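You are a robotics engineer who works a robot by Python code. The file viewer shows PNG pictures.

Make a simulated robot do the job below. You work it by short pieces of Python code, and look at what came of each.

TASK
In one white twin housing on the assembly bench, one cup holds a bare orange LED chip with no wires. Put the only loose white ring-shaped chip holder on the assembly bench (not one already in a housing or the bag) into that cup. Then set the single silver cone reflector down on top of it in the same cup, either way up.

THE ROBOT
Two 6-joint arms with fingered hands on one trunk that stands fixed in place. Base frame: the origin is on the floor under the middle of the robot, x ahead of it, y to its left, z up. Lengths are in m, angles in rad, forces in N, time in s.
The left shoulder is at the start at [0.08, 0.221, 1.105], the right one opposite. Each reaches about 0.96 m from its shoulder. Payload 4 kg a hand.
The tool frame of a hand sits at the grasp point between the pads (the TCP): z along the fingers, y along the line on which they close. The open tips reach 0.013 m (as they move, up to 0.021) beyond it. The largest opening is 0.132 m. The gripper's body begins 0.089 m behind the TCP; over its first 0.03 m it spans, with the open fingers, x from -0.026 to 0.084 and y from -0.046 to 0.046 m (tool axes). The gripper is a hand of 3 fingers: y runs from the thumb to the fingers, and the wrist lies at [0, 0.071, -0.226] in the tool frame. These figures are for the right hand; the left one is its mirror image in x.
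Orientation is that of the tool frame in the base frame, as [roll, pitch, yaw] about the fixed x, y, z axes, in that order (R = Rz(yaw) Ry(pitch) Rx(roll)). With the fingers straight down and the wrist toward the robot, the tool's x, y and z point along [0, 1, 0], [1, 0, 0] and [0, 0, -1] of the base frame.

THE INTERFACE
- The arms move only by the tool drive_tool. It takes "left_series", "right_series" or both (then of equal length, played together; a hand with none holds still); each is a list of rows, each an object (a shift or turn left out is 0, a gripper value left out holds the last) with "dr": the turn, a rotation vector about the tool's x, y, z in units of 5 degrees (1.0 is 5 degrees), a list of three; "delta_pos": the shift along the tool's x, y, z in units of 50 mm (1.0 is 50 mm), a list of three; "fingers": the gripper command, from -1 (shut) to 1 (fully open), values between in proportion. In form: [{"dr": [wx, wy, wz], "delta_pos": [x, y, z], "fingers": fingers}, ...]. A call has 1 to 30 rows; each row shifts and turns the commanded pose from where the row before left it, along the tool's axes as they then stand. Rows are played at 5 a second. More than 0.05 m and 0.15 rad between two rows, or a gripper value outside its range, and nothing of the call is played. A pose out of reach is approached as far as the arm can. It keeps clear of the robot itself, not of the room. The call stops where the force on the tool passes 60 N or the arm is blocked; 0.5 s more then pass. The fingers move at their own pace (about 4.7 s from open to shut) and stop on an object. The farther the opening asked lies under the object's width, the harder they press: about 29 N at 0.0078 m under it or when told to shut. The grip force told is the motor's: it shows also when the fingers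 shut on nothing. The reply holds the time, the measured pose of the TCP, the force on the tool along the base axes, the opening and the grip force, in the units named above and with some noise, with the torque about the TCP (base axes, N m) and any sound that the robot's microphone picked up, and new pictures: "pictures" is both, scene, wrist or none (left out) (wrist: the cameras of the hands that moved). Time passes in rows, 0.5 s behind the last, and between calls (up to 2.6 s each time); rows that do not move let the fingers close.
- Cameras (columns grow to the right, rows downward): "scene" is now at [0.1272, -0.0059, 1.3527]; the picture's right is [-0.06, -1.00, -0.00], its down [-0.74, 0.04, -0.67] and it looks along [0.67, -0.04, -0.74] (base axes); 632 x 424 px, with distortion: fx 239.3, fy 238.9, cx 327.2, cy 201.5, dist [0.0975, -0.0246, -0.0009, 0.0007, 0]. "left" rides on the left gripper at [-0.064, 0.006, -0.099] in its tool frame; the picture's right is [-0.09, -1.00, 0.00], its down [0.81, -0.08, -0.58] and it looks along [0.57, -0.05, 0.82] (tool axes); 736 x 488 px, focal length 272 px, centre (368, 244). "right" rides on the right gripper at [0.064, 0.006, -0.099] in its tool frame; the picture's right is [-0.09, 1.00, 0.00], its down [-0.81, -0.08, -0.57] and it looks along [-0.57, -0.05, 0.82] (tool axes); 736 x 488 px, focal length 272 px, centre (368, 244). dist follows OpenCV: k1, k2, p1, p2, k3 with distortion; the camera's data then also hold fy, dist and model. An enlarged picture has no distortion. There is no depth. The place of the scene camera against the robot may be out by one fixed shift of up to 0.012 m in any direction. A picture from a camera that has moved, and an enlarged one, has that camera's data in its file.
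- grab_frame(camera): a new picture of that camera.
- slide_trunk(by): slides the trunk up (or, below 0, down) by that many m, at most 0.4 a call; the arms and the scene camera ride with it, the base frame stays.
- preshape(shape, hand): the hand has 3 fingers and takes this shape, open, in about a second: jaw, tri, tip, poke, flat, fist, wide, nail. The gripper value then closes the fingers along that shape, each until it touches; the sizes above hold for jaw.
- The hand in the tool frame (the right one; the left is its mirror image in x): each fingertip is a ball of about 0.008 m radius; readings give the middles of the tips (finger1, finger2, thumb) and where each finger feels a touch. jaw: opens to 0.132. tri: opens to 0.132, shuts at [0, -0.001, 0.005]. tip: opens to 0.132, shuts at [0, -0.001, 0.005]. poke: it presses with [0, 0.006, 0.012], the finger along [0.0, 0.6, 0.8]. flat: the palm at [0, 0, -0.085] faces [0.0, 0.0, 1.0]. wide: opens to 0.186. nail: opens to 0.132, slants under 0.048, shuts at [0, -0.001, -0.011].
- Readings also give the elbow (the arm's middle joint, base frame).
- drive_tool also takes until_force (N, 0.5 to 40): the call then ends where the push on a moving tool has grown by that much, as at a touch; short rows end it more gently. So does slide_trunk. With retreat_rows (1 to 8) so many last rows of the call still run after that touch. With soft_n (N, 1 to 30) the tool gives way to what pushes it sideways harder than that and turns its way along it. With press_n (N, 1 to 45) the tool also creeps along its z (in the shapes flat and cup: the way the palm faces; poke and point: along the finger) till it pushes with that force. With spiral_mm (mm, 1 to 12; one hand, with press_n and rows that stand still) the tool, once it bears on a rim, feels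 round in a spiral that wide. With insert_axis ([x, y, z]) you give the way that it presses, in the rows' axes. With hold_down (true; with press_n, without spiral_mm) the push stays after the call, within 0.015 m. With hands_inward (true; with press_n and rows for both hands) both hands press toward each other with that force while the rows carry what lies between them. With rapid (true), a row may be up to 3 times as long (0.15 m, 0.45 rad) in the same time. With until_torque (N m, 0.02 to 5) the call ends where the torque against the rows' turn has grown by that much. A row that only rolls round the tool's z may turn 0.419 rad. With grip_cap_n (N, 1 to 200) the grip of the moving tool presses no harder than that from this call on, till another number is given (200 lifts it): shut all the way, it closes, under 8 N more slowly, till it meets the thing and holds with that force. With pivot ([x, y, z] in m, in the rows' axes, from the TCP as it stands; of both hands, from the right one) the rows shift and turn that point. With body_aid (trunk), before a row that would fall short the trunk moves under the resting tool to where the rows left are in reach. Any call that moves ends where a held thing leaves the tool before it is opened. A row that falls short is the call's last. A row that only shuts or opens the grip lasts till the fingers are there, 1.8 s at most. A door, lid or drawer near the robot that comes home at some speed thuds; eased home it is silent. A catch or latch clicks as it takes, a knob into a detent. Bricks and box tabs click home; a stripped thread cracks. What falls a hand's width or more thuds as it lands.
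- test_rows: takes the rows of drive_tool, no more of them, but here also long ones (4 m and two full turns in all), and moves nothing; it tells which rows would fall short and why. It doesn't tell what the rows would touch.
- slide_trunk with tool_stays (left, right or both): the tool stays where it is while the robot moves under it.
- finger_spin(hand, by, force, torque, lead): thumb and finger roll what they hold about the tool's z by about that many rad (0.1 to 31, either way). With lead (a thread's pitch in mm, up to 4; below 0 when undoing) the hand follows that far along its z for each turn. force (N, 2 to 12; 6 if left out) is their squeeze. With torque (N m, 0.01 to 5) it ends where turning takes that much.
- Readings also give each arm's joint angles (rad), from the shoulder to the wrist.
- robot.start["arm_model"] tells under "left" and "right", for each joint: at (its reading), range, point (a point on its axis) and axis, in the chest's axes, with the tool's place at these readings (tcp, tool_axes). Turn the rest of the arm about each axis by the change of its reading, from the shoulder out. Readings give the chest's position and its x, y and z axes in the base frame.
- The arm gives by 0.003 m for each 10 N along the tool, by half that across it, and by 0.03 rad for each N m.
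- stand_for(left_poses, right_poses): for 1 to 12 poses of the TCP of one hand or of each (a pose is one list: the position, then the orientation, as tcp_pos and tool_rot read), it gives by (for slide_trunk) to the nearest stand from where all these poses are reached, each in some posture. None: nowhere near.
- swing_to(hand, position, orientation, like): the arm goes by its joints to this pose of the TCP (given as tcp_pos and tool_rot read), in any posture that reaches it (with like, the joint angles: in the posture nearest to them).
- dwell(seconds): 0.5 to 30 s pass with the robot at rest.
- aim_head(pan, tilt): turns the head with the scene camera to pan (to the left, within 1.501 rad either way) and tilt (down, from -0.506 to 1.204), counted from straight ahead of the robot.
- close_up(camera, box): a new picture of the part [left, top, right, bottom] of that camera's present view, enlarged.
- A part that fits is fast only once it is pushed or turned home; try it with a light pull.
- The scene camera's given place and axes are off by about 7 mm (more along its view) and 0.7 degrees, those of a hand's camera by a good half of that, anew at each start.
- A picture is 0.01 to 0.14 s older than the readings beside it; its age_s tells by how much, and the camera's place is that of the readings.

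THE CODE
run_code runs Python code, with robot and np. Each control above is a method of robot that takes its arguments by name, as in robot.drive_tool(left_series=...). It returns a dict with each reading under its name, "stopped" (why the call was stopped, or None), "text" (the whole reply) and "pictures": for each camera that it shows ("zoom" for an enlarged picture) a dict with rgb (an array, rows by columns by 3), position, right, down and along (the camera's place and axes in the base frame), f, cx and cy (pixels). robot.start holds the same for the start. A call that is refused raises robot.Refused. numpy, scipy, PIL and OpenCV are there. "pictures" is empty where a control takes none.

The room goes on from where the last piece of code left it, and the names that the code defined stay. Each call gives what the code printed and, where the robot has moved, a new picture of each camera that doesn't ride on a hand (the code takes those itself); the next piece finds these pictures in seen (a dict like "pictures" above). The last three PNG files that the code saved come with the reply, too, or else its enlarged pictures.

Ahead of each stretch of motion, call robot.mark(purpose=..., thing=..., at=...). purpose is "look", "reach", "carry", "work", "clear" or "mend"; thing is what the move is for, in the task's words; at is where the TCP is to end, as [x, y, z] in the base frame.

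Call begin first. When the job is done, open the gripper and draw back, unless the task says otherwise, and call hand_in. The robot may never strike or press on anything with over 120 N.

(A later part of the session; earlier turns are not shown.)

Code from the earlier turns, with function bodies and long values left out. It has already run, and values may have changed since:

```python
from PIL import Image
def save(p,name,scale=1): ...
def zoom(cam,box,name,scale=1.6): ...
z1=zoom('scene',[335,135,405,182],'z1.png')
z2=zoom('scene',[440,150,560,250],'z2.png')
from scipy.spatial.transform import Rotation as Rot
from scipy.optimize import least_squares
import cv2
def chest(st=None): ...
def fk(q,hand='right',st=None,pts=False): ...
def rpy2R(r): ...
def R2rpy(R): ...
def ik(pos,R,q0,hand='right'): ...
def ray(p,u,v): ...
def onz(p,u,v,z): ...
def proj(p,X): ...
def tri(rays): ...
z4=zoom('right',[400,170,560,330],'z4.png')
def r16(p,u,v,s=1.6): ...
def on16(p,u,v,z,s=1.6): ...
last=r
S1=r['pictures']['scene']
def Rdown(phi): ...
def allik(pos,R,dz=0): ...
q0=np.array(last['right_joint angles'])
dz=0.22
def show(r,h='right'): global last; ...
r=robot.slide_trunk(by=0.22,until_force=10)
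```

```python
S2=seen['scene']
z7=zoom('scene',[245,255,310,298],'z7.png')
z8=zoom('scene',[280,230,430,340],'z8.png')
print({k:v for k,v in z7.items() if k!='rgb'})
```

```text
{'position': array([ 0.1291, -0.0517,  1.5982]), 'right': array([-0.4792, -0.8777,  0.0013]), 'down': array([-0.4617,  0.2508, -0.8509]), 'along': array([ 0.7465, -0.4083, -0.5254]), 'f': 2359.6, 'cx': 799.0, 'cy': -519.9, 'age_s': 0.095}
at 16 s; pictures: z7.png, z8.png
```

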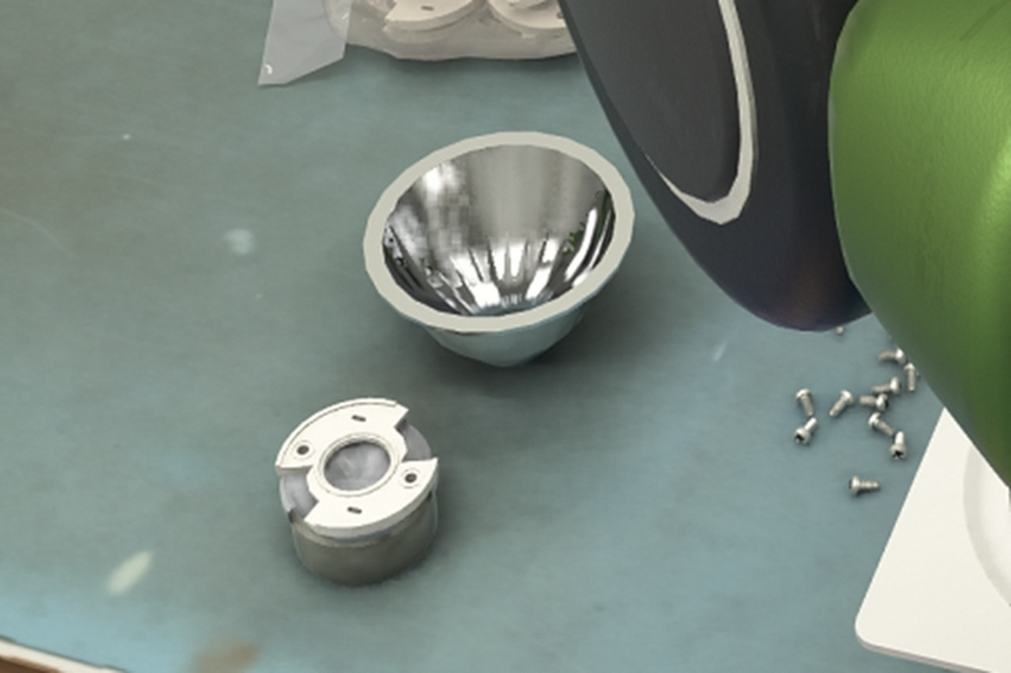

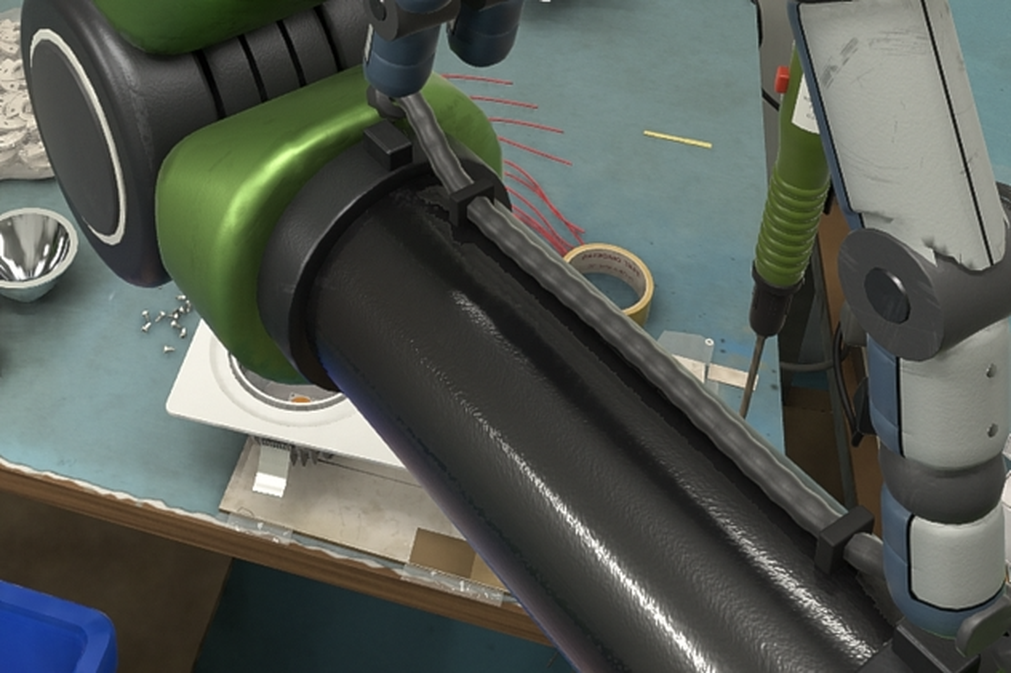

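```python
print('ring',tri([r16(z1,340,442),r16(z7,357,464)]))
print('h1',tri([r16(z1,290,416),r16(z7,302,450)]))
print('h2',tri([r16(z1,388,468),r16(z7,411,478)]))
print('refl',tri([r16(z1,529,283),r16(z7,499,230)]))
print('spot',tri([r16(z1,179,153),r16(z7,126,136)]))
print('spot2',tri([r16(z1,102,486),r16(z7,130,572)]))
print('washer',tri([r16(z2,572,407),r16(z8,709,342)]))
print('drv',tri([r16(z2,728,360),r16(z8,763,330)]))
for z in (0.84,0.86,0.88):print('cupL',on16(z8,297,350,z),'corner',on16(z8,165,412,z))
```

```text
ring (array([ 0.8541, -0.1665,  0.7548]), [np.float64(0.003944174553428183), np.float64(0.003944174553428215)])
h1 (array([ 0.8665, -0.1547,  0.7544]), [np.float64(0.0038250952530171716), np.float64(0.0038250952530172713)])
h2 (array([ 0.8427, -0.178 ,  0.7547]), [np.float64(0.003881921450561067), np.float64(0.0038819214505611973)])
refl (array([ 0.9006, -0.2246,  0.7709]), [np.float64(0.004220378124486518), np.float64(0.004220378124486714)])
spot (array([ 1.0407, -0.1455,  0.7204]), [np.float64(0.004504669083598757), np.float64(0.004504669083598771)])
spot2 (array([ 0.8743, -0.1049,  0.7253]), [np.float64(0.003769225298870447), np.float64(0.0037692252988704555)])
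washer (array([ 0.6227, -0.626 ,  0.7308]), [np.float64(0.004815515948025867), np.float64(0.00481551594802576)])
drv (array([ 0.5425, -0.5769,  0.8569]), [np.float64(0.0037486293865066586), np.float64(0.0037486293865065185)])
cupL [ 0.6801 -0.3268  0.84  ] corner [ 0.6778 -0.2386  0.84  ]
cupL [ 0.6656 -0.3196  0.86  ] corner [ 0.6634 -0.2337  0.86  ]
cupL [ 0.651  -0.3123  0.88  ] corner [ 0.6489 -0.2287  0.88  ]
at 16 s; pictures: none, as the robot has not moved
```

```python
pos=[0.71,-0.28,0.98]; phi=213
sols=allik(pos,Rdown(phi)); print(sols)
q1=[q for q in sols if q[5]>0][0]
q0=np.array(last['right_joint angles']);a=fk(q0)[0];b=fk(q1)[0];d=(b-a)/np.linalg.norm(b-a)
print(max(np.linalg.norm(np.cross(fk(q0+(q1-q0)*s)[0]-a,d)) for s in np.linspace(0,1,21)))
robot.mark(purpose='reach',thing='white ring-shaped chip holder',at=pos)
r=robot.swing_to(hand='right',position=pos,orientation=R2rpy(Rdown(phi)).tolist(),like=q1.tolist()); show(r)
W1=robot.grab_frame(camera='right')['pictures']['right']; save(W1,'w1.png',1.6)
```

```text
[array([ 0.1684,  0.6875,  0.    ,  1.441 , -2.691 ,  1.575 , -0.6125]), array([ 0.1686,  0.6874,  0.    ,  1.4405,  0.4507, -1.5746,  2.5287])]
0.23974631594681148
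t 20.2 stopped None
   tcp_pos [0.7118, -0.2801, 0.9794]
   tool_rot [-3.138, 0.001, -0.993]
   force [-0.1, 0.4, -0.2]
   torque [0.0, -0.01, 0.01]
   width 0.1318
   gripper_force 0.1
   fingertips [[0.0126, 0.0741, 0.0047], [-0.0114, 0.0744, 0.0047], [-0.0003, -0.0751, 0.0045]]
   joint angles [0.171, 0.681, 0.0, 1.457, -2.686, 1.58, -0.613]
   []
at 20 s; pictures: scene, w1.png
```

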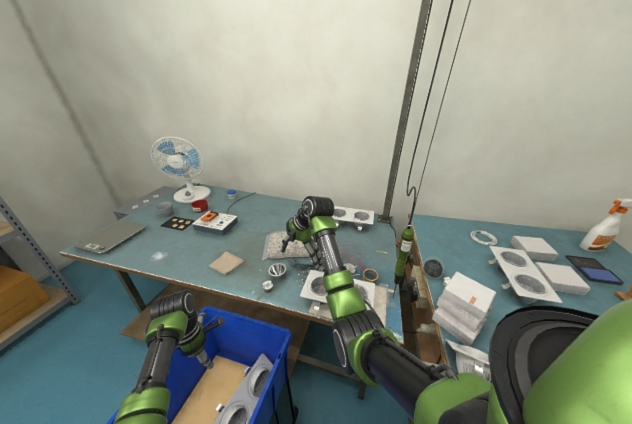

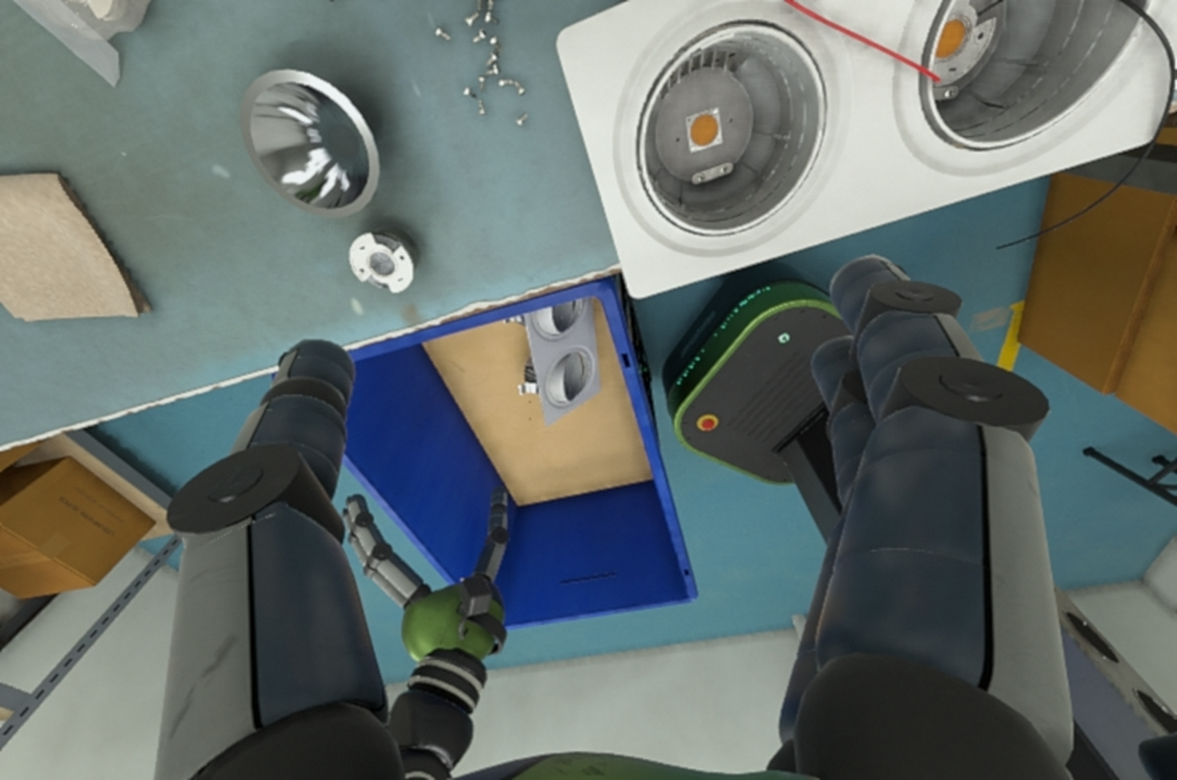

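```python
S3=seen['scene']
wa=zoom('right',[345,0,585,160],'wa.png')
wb=zoom('right',[178,123,301,205],'wb.png')
wc=zoom('right',[112,33,277,143],'wc.png')
for p in (wa,wb,wc): print({k:v for k,v in p.items() if k!='rgb'}, p['rgb'].shape)
```

```text
{'position': array([ 0.7392, -0.3366,  1.0799]), 'right': array([-0.8852, -0.4651, -0.0023]), 'down': array([-0.3813,  0.7228,  0.5763]), 'along': array([-0.2664,  0.511 , -0.8173]), 'f': 830.1, 'cx': 72.2, 'cy': 744.2, 'age_s': 0.079} (488, 736, 3)
{'position': array([ 0.7392, -0.3366,  1.0799]), 'right': array([-0.8852, -0.4651, -0.0023]), 'down': array([-0.3813,  0.7228,  0.5763]), 'along': array([-0.2664,  0.511 , -0.8173]), 'f': 1619.7, 'cx': 1132.7, 'cy': 720.1, 'age_s': 0.079} (488, 736, 3)
{'position': array([ 0.7392, -0.3366,  1.0799]), 'right': array([-0.8852, -0.4651, -0.0023]), 'down': array([-0.3813,  0.7228,  0.5763]), 'along': array([-0.2664,  0.511 , -0.8173]), 'f': 1207.4, 'cx': 1137.7, 'cy': 936.1, 'age_s': 0.079} (488, 736, 3)
at 20 s; pictures: wa.png, wb.png, wc.png
```

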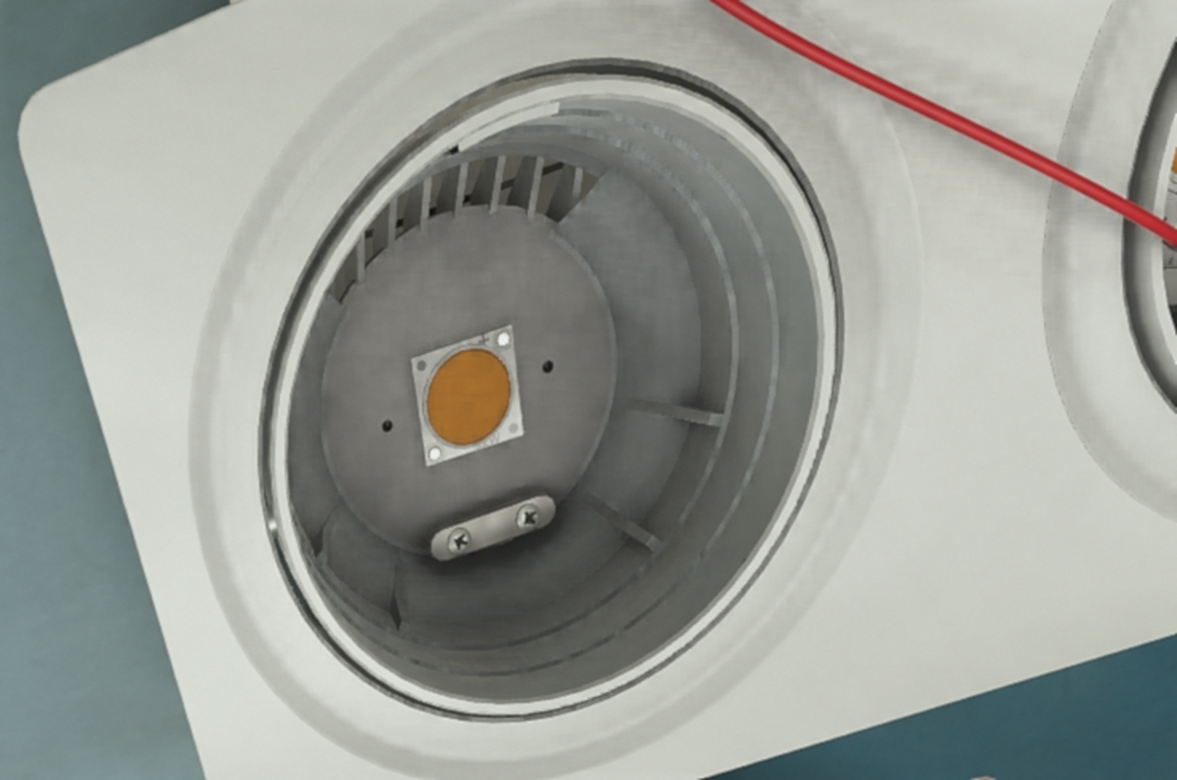

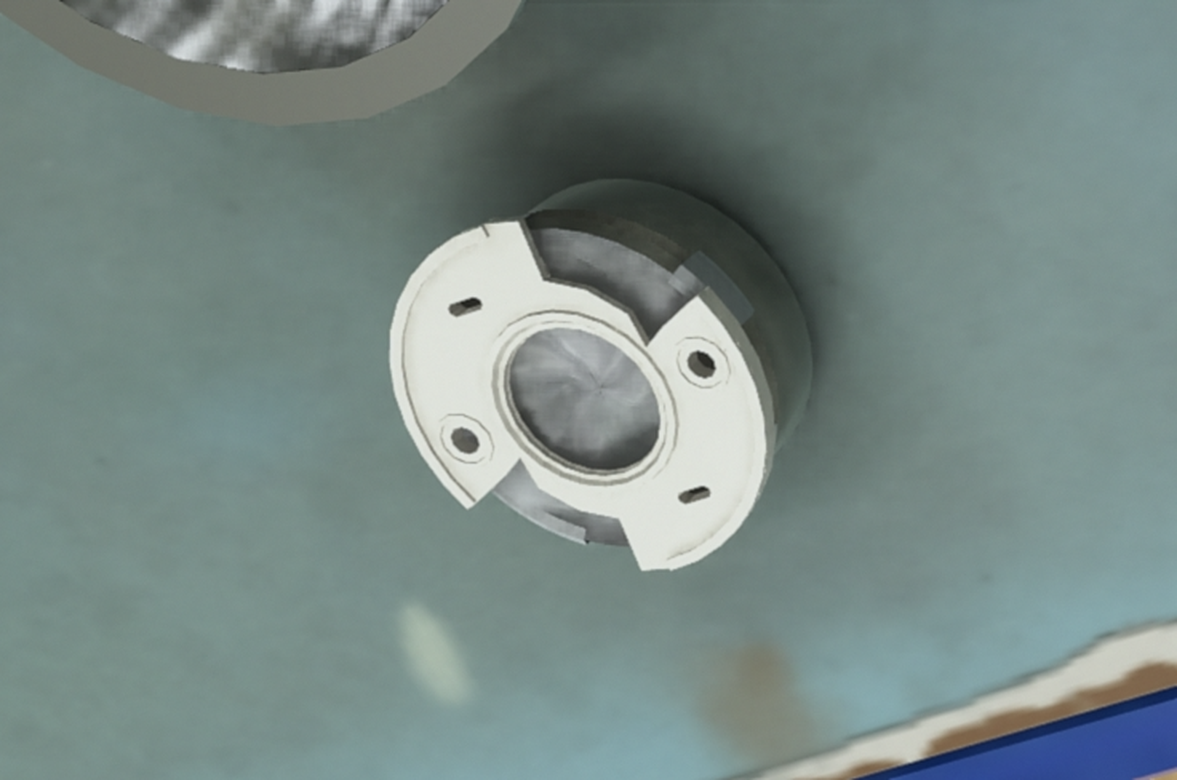

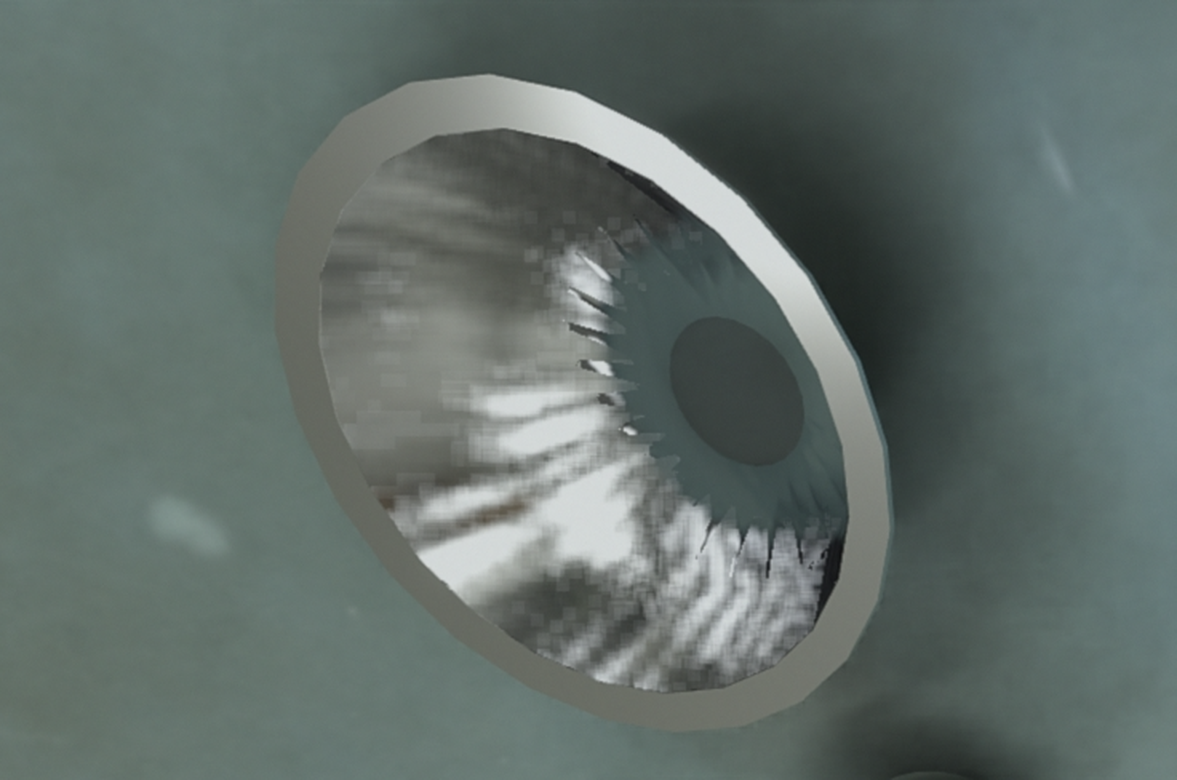

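```python
sa=zoom('scene',[320,195,385,238],'sa.png')
sb=zoom('scene',[290,255,395,325],'sb.png')
sc=zoom('scene',[140,170,420,350],'sc.png',2)
```

```text
at 20 s; pictures: sa.png, sb.png, sc.png
```

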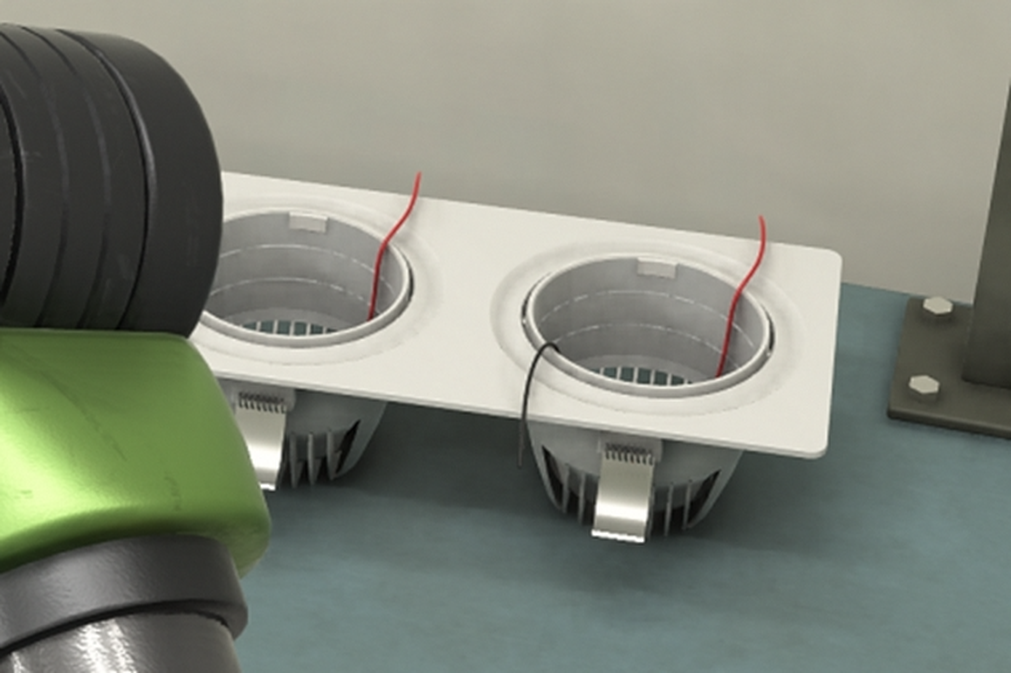

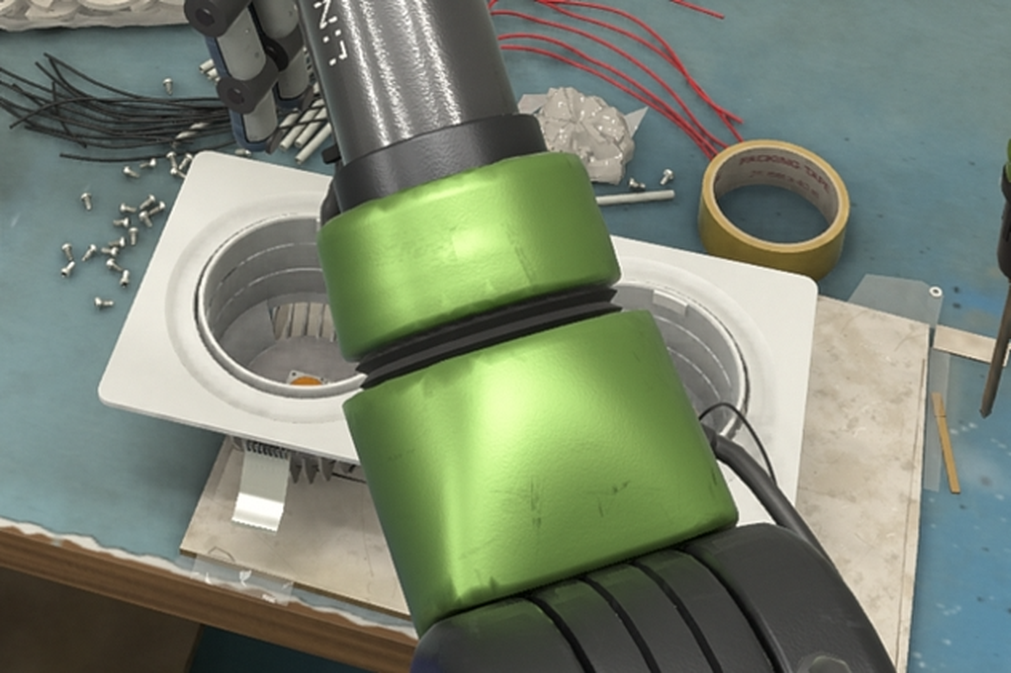

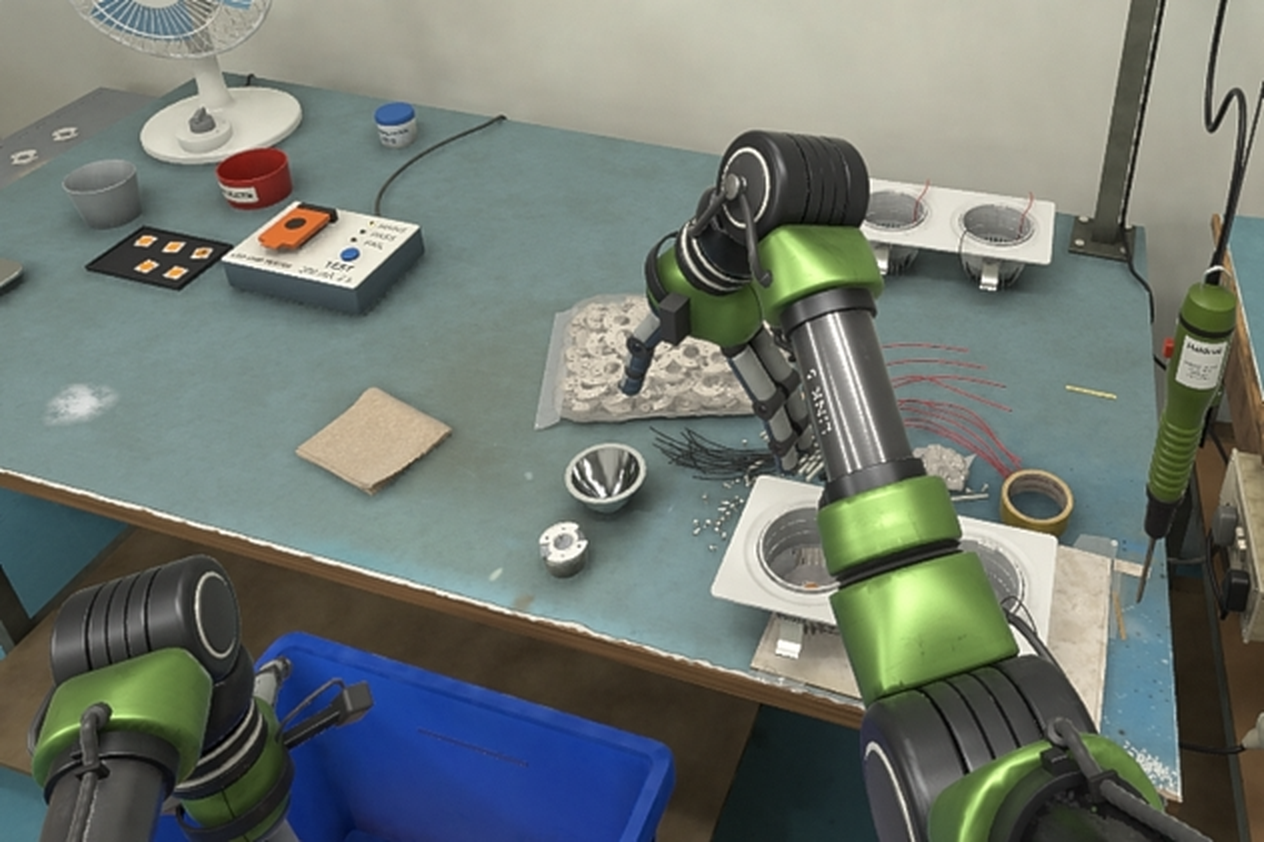

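```python
obs={
'ring':[('s',z1,340,442),('s',z7,357,464),('w',wb,584,398)],
'h1':[('s',z1,290,416),('s',z7,302,450),('w',wb,465,440)],
'h2':[('s',z1,388,468),('s',z7,411,478),('w',wb,702,364)],
'sl1':[('s',z1,350,408),('s',z7,359,418),('w',wb,465,306)],
'sl2':[('s',z1,329,477),('s',z7,354,511),('w',wb,694,494)],
'spot2':[('s',z1,102,486),('s',z7,130,572),('w',wb,435,652)],
'spot3':[('s',z1,265,263),('s',z7,240,240),('w',wc,188,526)],
'tiny':[('s',z7,258,296),('w',wc,352,610)],
'spot':[('s',z1,179,153),('s',z7,126,136),('w',W1,124,154)],
'pad1':[('s',sb,294,375),('w',wa,421,365)],
'pad2':[('s',sb,322,379),('w',wa,503,340)],
'washer':[('s',z2,572,407),('s',z8,709,342),('w',z4,759,521),('s',sb,935,292)],
'strip':[('s',z2,545,549),('w',z4,613,440),('s',sb,954,492)],
'drvtip':[('s',z2,613,487),('w',z4,648,511),('s',sb,984,416)],
'bagc':[('s',z1,314,144),('s',z7,259,85),('w',W1,115,86)],
'plateNL':[('s',sb,101,401),('w',W1,633,296)],
'plateFL':[('s',sb,198,154),('w',wa,27,103)],
}
def corr(p,e):
    A=np.c_[p['right'],p['down'],p['along']]
    A2=A@Rot.from_rotvec(e[3:]).as_matrix()
    q=dict(p); q['position']=np.array(p['position'])+A@e[:3]; q['right'],q['down'],q['along']=A2.T; return q
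def BA(obs,verbose=True):
    global ES,EW,PT
    names=list(obs)
    X0=[tri([r16(p,u,v) for c,p,u,v in obs[n]])[0] for n in names]
    def f(x):
        es,ew=x[:6],x[6:12]; out=[es[:3]/0.008,es[3:]/0.009,ew[:3]/0.003,ew[3:]/0.006]
        for i,n in enumerate(names):
            X=x[12+3*i:15+3*i]
            for c,p,u,v in obs[n]:
                o,d=r16(corr(p,es if c=='s' else ew),u,v); L=np.linalg.norm(X-o)
                out.append(np.cross(X-o,d)/np.hypot(0.0004,0.001*L))
        return np.concatenate(out)
    s=least_squares(f,np.r_[np.zeros(12),np.ravel(X0)])
    ES,EW=s.x[:6],s.x[6:12]; PT={n:s.x[12+3*i:15+3*i] for i,n in enumerate(names)}
    C=np.sqrt(np.diag(np.linalg.inv(s.jac.T@s.jac)))
    if verbose:
        print('cost',s.cost,'ES',ES,'EW',EW)
        for i,n in enumerate(names): print(n,PT[n],C[12+3*i:15+3*i])
BA(obs)
def ortho(p,c,z,half,name=None,n=800,grid=0.01):
    # top view: up = +x, left = +y
    t=np.linspace(half,-half,n); X,Y=np.meshgrid(c[0]+t,c[1]+t,indexing='ij')
    uv=proj(p,np.c_[X.ravel(),Y.ravel(),np.full(n*n,z)]).reshape(n,n,2).astype(np.float32)
    im=cv2.remap(p['rgb'].astype(np.uint8),uv[...,0],uv[...,1],cv2.INTER_CUBIC)
    k=int(half/grid)
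    for i in range(-k,k+1):
        for j in range(-k,k+1):
            cv2.circle(im,(int(round((n-1)/2*(1+j*grid/half))),int(round((n-1)/2*(1+i*grid/half)))),2 if (i or j) else 4,(255,0,0),-1)
    if name: Image.fromarray(im).save(name)
    return im
def circ(p,uvs,z):
    P=np.array([on16(p,u,v,z)[:2] for u,v in uvs])
    s=least_squares(lambda x:np.linalg.norm(P-x[:2],axis=1)-x[2],np.r_[P.mean(0),0.02]); return s.x,np.abs(s.fun).max()
```

```text
cost 11.104300444764203 ES [ 0.0005  0.0057 -0.0049  0.0032  0.0172 -0.0127] EW [ 0.0009  0.0032  0.0017 -0.0107  0.0082  0.0012]
ring [ 0.8117 -0.1762  0.7866] [0.0017 0.0016 0.0036]
h1 [ 0.8228 -0.1647  0.7867] [0.0018 0.0016 0.0036]
h2 [ 0.8005 -0.1868  0.7871] [0.0017 0.0016 0.0036]
sl1 [ 0.8258 -0.1808  0.7868] [0.0018 0.0016 0.0036]
sl2 [ 0.7975 -0.1709  0.7871] [0.0017 0.0016 0.0035]
spot2 [ 0.8283 -0.1176  0.76  ] [0.0017 0.0016 0.0037]
spot3 [ 0.9274 -0.1748  0.7591] [0.0022 0.0019 0.0041]
tiny [ 0.9049 -0.1735  0.7592] [0.0022 0.002  0.0044]
spot [ 0.9838 -0.1565  0.7584] [0.0025 0.0021 0.0043]
pad1 [ 0.6748 -0.3438  0.7852] [0.0015 0.0014 0.0035]
pad2 [ 0.6647 -0.3536  0.789 ] [0.0015 0.0014 0.0034]
washer [ 0.5927 -0.6199  0.7663] [0.0049 0.0052 0.0069]
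strip [ 0.5109 -0.558   0.7697] [0.0042 0.0053 0.0074]
drvtip [ 0.5131 -0.5663  0.81  ] [0.0041 0.0053 0.0068]
bagc [ 0.9847 -0.1971  0.7597] [0.0026 0.0021 0.0045]
plateNL [ 0.6633 -0.2539  0.8388] [0.0014 0.0014 0.0032]
plateFL [ 0.7537 -0.3414  0.8401] [0.0019 0.0016 0.0038]
at 20 s; pictures: none, as the robot has not moved
```

```python
wac,wbc,wcc=corr(wa,EW),corr(wb,EW),corr(wc,EW)
print('ring outer',circ(wbc,[(390,350),(420,268),(490,224),(410,432),(466,507),(700,298),(750,358),(768,440),(742,530),(670,569)],0.787))
print('ring hole',circ(wbc,[(510,380),(570,328),(659,415),(605,469)],0.787))
print('notch',[on16(wbc,u,v,0.787)[:2]-PT['ring'][:2] for u,v in [(520,222),(545,280),(646,346),(698,296),(642,569),(620,518),(520,458),(466,507)]])
cupin=[(288,450),(310,320),(400,195),(600,95),(730,135),(800,240),(819,340),(790,490),(700,620),(600,680),(500,697),(380,660),(310,570)]
for z in (0.836,0.84): print('cup inner',circ(wac,cupin,z))
print('floor',circ(wac,[(323,410),(345,300),(420,230),(500,206),(580,255),(614,350),(590,455),(420,550),(350,505)],0.786))
print('chip',on16(wac,468,396,0.786),'holes',on16(wac,387,426,0.785),on16(wac,547,367,0.785),'clamp',on16(wac,460,540,0.789),on16(wac,530,517,0.789))
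print('chip corners',[on16(wac,u,v,0.786) for u,v in [(411,358),(512,324),(524,434),(427,466)]])
rim=[(275,320),(295,180),(345,116),(490,74),(575,92),(742,193),(858,365),(890,530),(848,660),(745,725),(590,715),(430,615),(320,465)]
rim7=[(363,247),(385,188),(450,143),(530,131),(600,152),(634,212),(612,277),(545,322),(465,331),(395,306)]
rim1=[(391,272),(415,228),(505,204),(600,220),(655,262),(666,298),(635,345),(550,368),(460,350),(410,315)]
for z in (0.795,0.80,0.805): print(z,'refl',circ(wcc,rim,z),circ(corr(z7,ES),rim7,z),circ(corr(z1,ES),rim1,z))
print('refl in',circ(wcc,[(320,280),(380,162),(505,128),(650,185),(775,297),(843,450),(840,580),(780,668),(665,691),(530,648),(400,535),(335,410)],0.80))
print('refl bottom',circ(wcc,[(670,370),(715,317),(775,345),(804,415),(760,465),(695,432)],0.76))
ortho(wac,on16(wac,468,396,0.786),0.786,0.06,'o1.png'); ortho(wbc,PT['ring'],0.787,0.03,'o2.png')
wd=zoom('right',[540,0,736,130],'wd.png')
```

```text
ring outer (array([ 0.8116, -0.1755,  0.0209]), np.float64(0.00038717056873773317))
ring hole (array([ 0.8114, -0.1763,  0.0083]), np.float64(1.6129314733074815e-05))
notch [array([ 0.0105, -0.017 ]), array([ 0.0067, -0.0119]), array([-0.005 , -0.0096]), array([-0.0088, -0.0181]), array([-0.0109,  0.0176]), array([-0.0071,  0.0124]), array([0.0048, 0.0104]), array([0.0092, 0.0195])]
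cup inner (array([ 0.6619, -0.344 ,  0.0419]), np.float64(0.0006507389704705144))
cup inner (array([ 0.6631, -0.3438,  0.0412]), np.float64(0.0006400841337955709))
floor (array([ 0.665 , -0.3442,  0.0279]), np.float64(0.0007598843183091938))
chip [ 0.6642 -0.3437  0.786 ] holes [ 0.6748 -0.3323  0.785 ] [ 0.6535 -0.3546  0.785 ] clamp [ 0.6513 -0.3228  0.789 ] [ 0.6415 -0.3326  0.789 ]
chip corners [array([ 0.6774, -0.3437,  0.786 ]), array([ 0.6639, -0.3569,  0.786 ]), array([ 0.6507, -0.3437,  0.786 ]), array([ 0.6641, -0.3304,  0.786 ])]
0.795 refl (array([ 0.8603, -0.2294,  0.0374]), np.float64(0.0003552746949608068)) (array([ 0.864 , -0.2338,  0.0369]), np.float64(0.0005255232558320569)) (array([ 0.8668, -0.2347,  0.0368]), np.float64(0.0008617605244304674))
0.8 refl (array([ 0.8581, -0.2312,  0.0368]), np.float64(0.0003490483168454503)) (array([ 0.8593, -0.2326,  0.0367]), np.float64(0.000522242370454909)) (array([ 0.8601, -0.2326,  0.0365]), np.float64(0.0008540309229133347))
0.805 refl (array([ 0.8559, -0.2331,  0.0361]), np.float64(0.0003428219387241471)) (array([ 0.8547, -0.2314,  0.0365]), np.float64(0.0005189614850811125)) (array([ 0.8534, -0.2306,  0.0362]), np.float64(0.0008463013212610185))
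refl in (array([ 0.8582, -0.231 ,  0.0316]), np.float64(0.0005747585151960888))
refl bottom (array([ 0.8576, -0.2316,  0.0093]), np.float64(0.0001153184146254621))
at 20 s; pictures: o1.png, o2.png, wd.png
```

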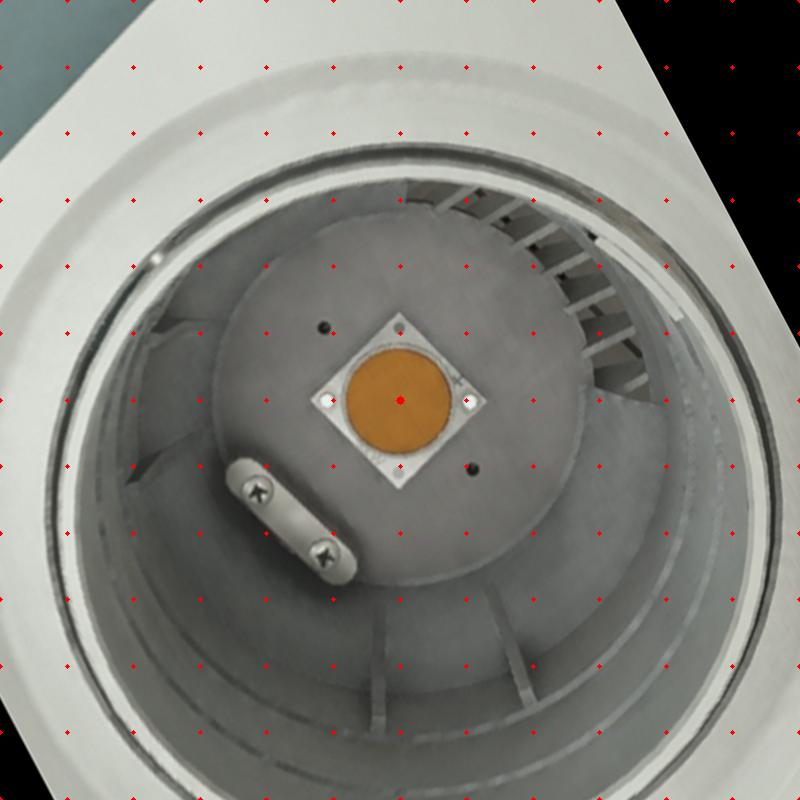

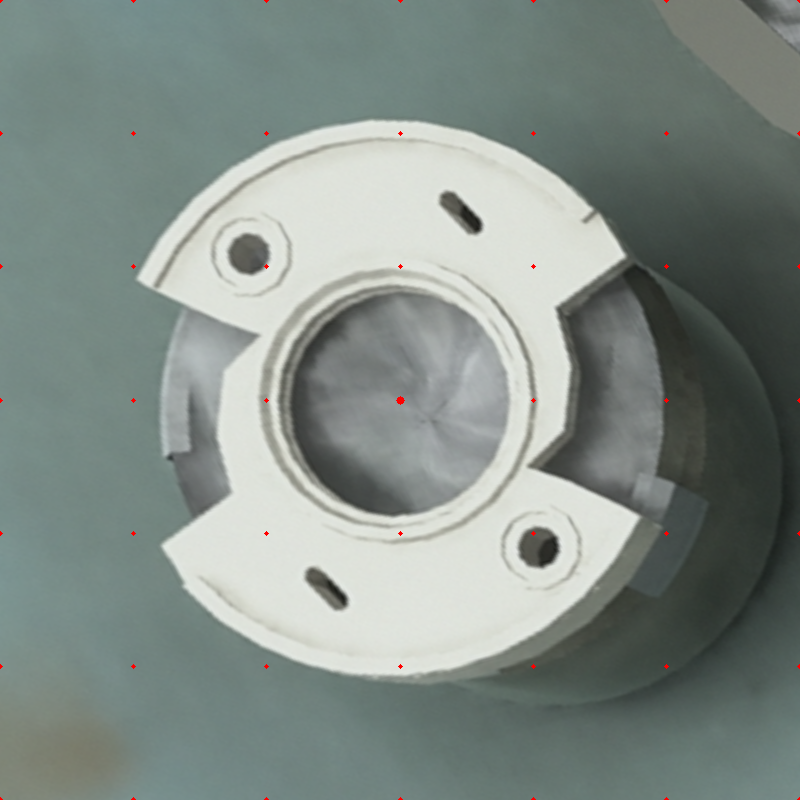

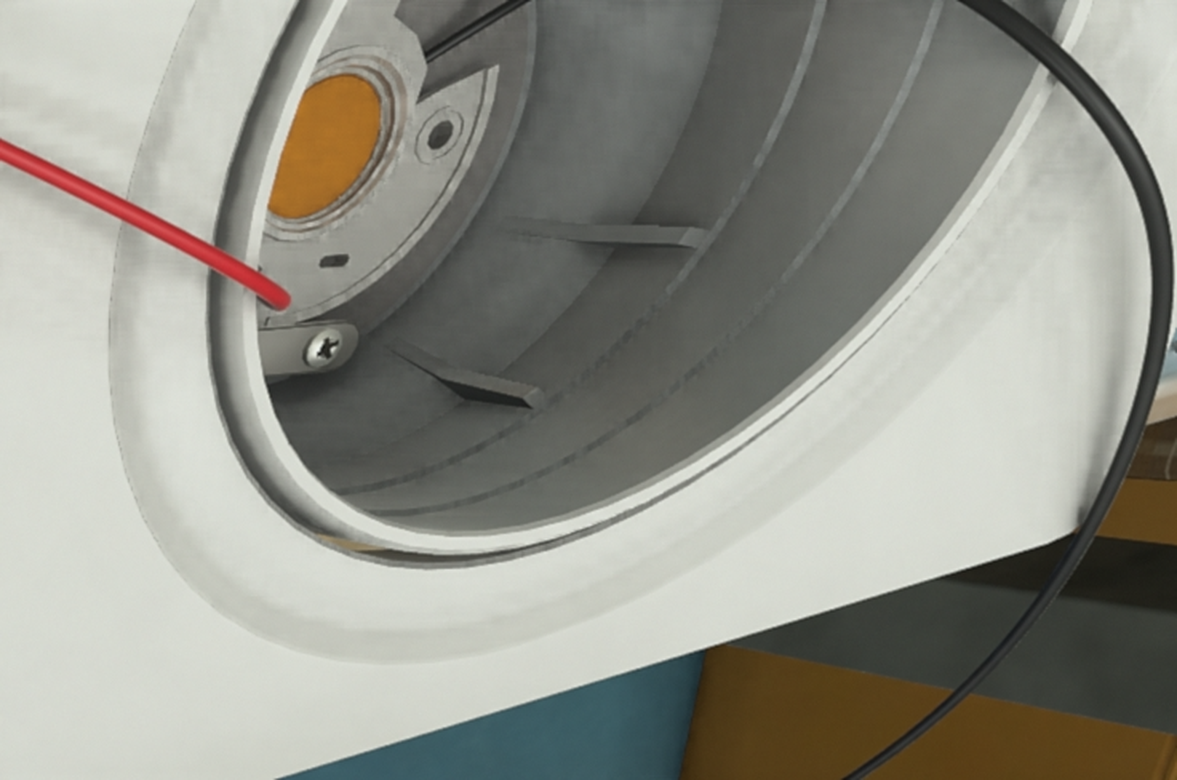

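```python
ha=zoom('right',[190,290,355,400],'ha.png')
hb=zoom('scene',[265,222,337,280],'hb.png')
L1=robot.grab_frame(camera='left')['pictures']['left']; save(L1,'l1.png',1.6)
slope=[(603,173),(660,220),(695,300),(700,380),(680,450),(630,535),(560,595),(470,622)]
for z in (0.795,0.80,0.805,0.81): print(z,circ(wac,slope,z))
for z in (0.81,0.815,0.82): print(z,circ(wac,[(625,148),(700,220),(735,320),(730,410),(665,555),(560,635),(480,650)],z))
for phi in (200,205,210,215):
  for dz in (0,-0.05,-0.1):
    print(phi,dz,'ring',[q.round(2).tolist() for q in allik([0.812,-0.176,0.79],Rdown(phi),dz) if q[5]>0],'refl',[q.round(2).tolist() for q in allik([0.858,-0.232,0.80],Rdown(phi),dz) if q[5]>0],'cup',[q.round(2).tolist() for q in allik([0.664,-0.344,0.9],Rdown(phi),dz) if q[5]>0])
```

```text
0.795 (array([ 0.661 , -0.344 ,  0.0373]), np.float64(0.00033818327413216026))
0.8 (array([ 0.6623, -0.3438,  0.0367]), np.float64(0.00033225643228566165))
0.805 (array([ 0.6636, -0.3436,  0.036 ]), np.float64(0.0003263295904068625))
0.81 (array([ 0.6649, -0.3434,  0.0353]), np.float64(0.0003204027485716049))
0.81 (array([ 0.6617, -0.3433,  0.0394]), np.float64(0.0005031107106769489))
0.815 (array([ 0.6631, -0.3431,  0.0387]), np.float64(0.0004938041195768905))
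0.82 (array([ 0.6645, -0.343 ,  0.0379]), np.float64(0.0004844975287129835))
200 0 ring [] refl [] cup [[0.28, 0.5, 0.0, 1.53, -2.75, 1.44, -0.56]]
200 -0.05 ring [[-0.03, 0.95, 0.0, 0.52, -2.86, 0.82, -0.44]] refl [] cup [[0.28, 0.55, 0.0, 1.59, -2.76, 1.55, -0.51]]
200 -0.1 ring [] refl [] cup [[0.28, 0.62, 0.0, 1.64, -2.75, 1.65, -0.47]]
205 0 ring [] refl [] cup [[0.29, 0.51, 0.0, 1.51, -2.7, 1.46, -0.64]]
205 -0.05 ring [[-0.02, 0.97, 0.0, 0.49, -2.79, 0.83, -0.57]] refl [] cup [[0.29, 0.56, 0.0, 1.58, -2.7, 1.57, -0.59]]
205 -0.1 ring [[-0.02, 0.93, 0.0, 0.72, -2.83, 1.01, -0.49]] refl [] cup [[0.29, 0.62, 0.0, 1.63, -2.7, 1.68, -0.54]]
210 0 ring [] refl [] cup [[0.29, 0.52, 0.0, 1.49, -2.65, 1.5, -0.72]]
210 -0.05 ring [[-0.02, 1.0, 0.0, 0.43, -2.71, 0.84, -0.7]] refl [] cup [[0.29, 0.57, 0.0, 1.56, -2.65, 1.6, -0.67]]
210 -0.1 ring [[-0.02, 0.94, 0.0, 0.69, -2.77, 1.03, -0.6]] refl [] cup [[0.29, 0.63, 0.0, 1.61, -2.65, 1.7, -0.61]]
215 0 ring [] refl [] cup [[0.3, 0.53, 0.0, 1.47, -2.61, 1.53, -0.8]]
215 -0.05 ring [[-0.01, 1.05, 0.0, 0.33, -2.63, 0.84, -0.84]] refl [] cup [[0.3, 0.58, 0.0, 1.54, -2.61, 1.63, -0.74]]
215 -0.1 ring [[-0.01, 0.96, 0.0, 0.65, -2.71, 1.05, -0.71]] refl [] cup [[0.3, 0.64, 0.0, 1.59, -2.6, 1.73, -0.68]]
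at 20 s; pictures: ha.png, hb.png, l1.png
```

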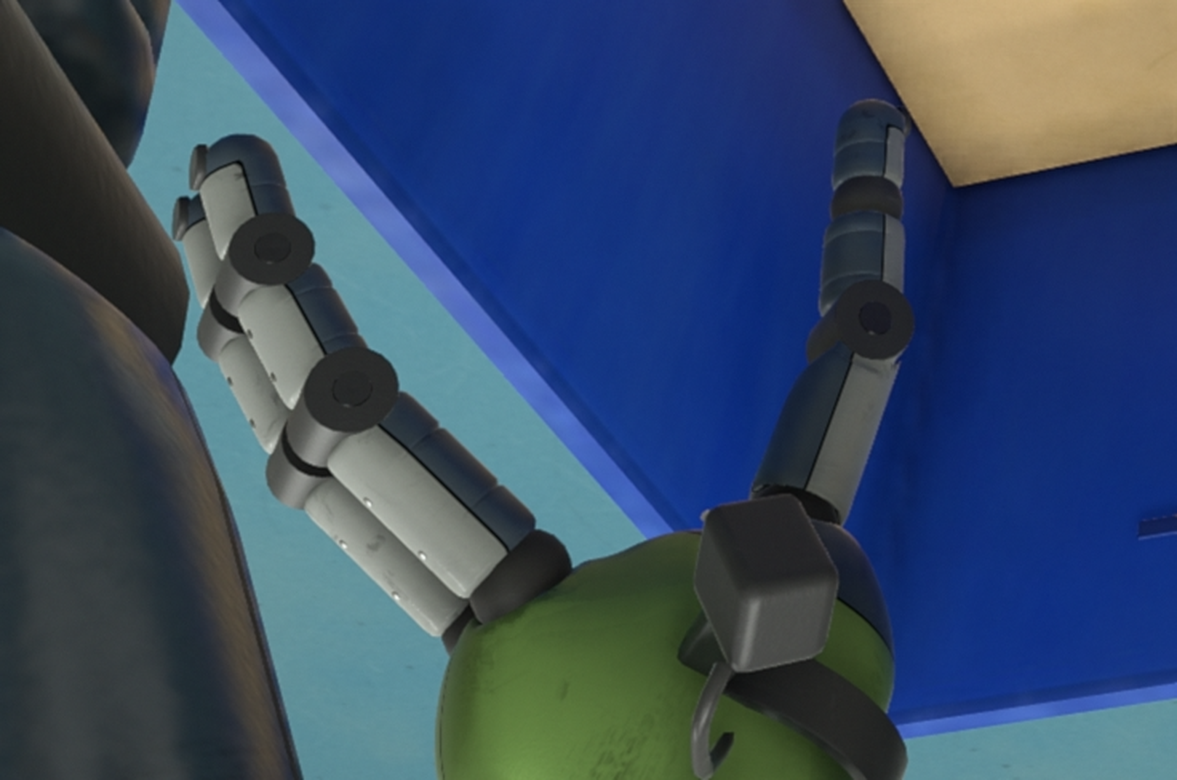

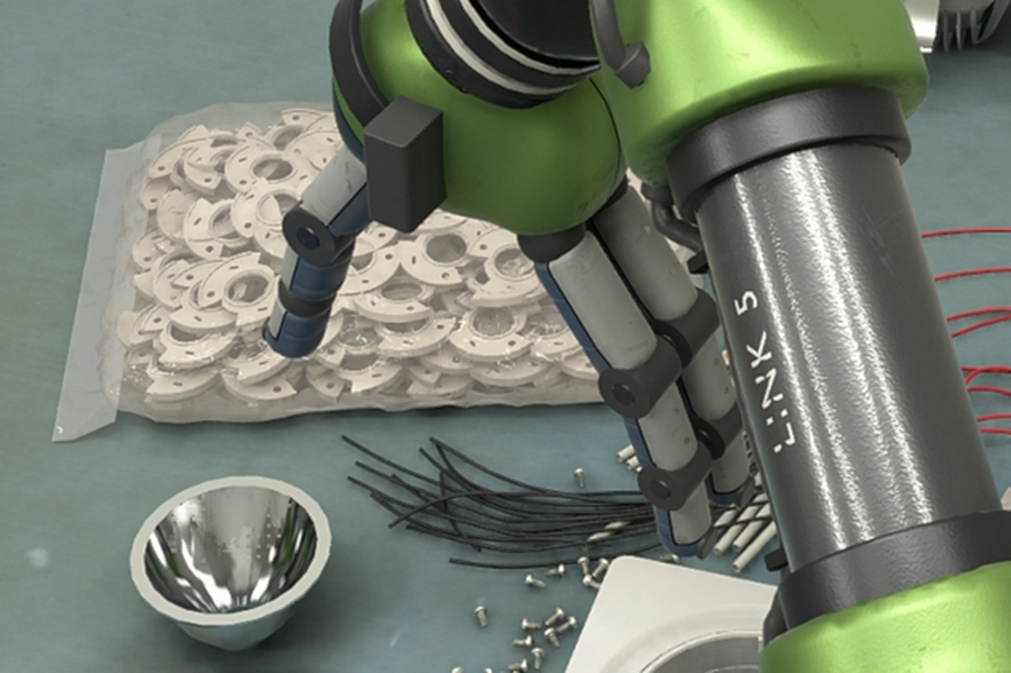

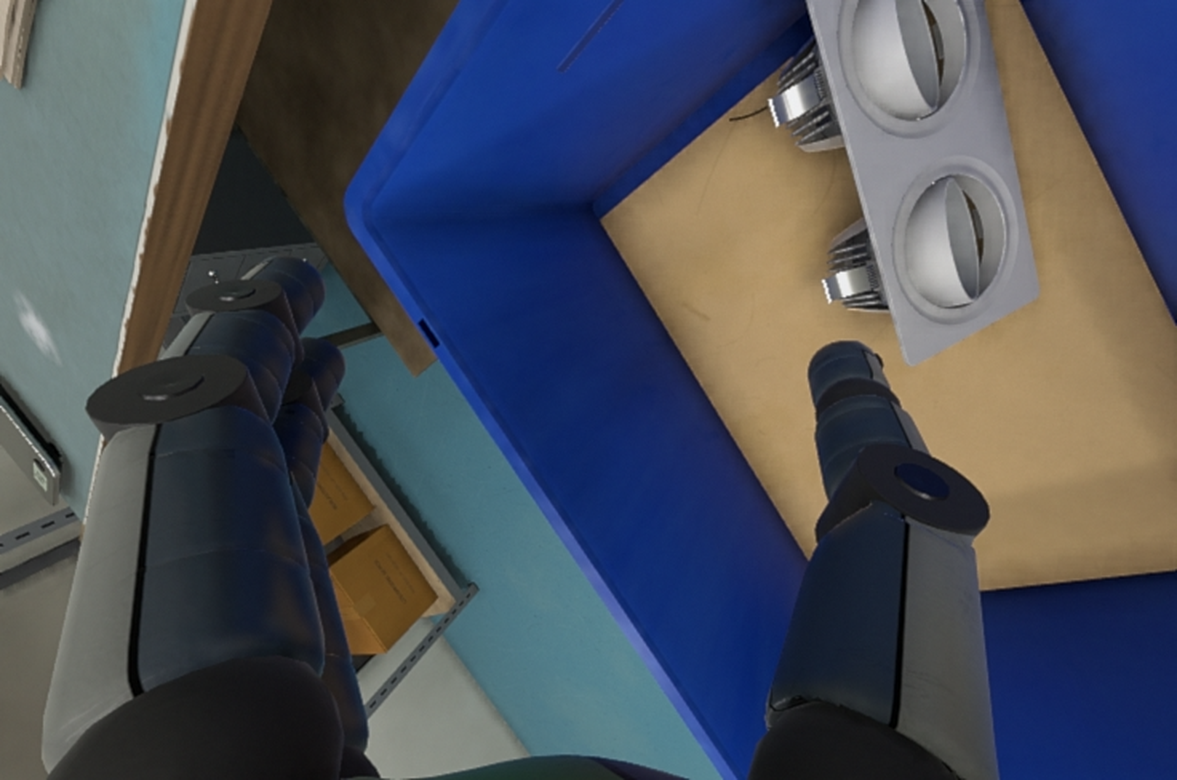

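```python
robot.mark(purpose='reach',thing='white ring-shaped chip holder',at=[0.812,-0.176,0.79])
r=robot.preshape(shape='tip',hand='right'); show(r)
W2=robot.grab_frame(camera='right')['pictures']['right']; save(W2,'w2.png',1.6)
```

```text
t 21.1 stopped None
   tcp_pos [0.7117, -0.2801, 0.9796]
   tool_rot [-3.138, 0.001, -0.993]
   force [0.2, 0.8, 0.4]
   torque [0.01, 0.02, -0.02]
   width 0.1318
   gripper_force 0.1
   fingertips [[0.0126, 0.0741, 0.0047], [-0.0114, 0.0744, 0.0047], [-0.0003, -0.0751, 0.0045]]
   joint angles [0.171, 0.681, 0.0, 1.459, -2.686, 1.58, -0.611]
   []
at 21 s; pictures: scene, w2.png
```

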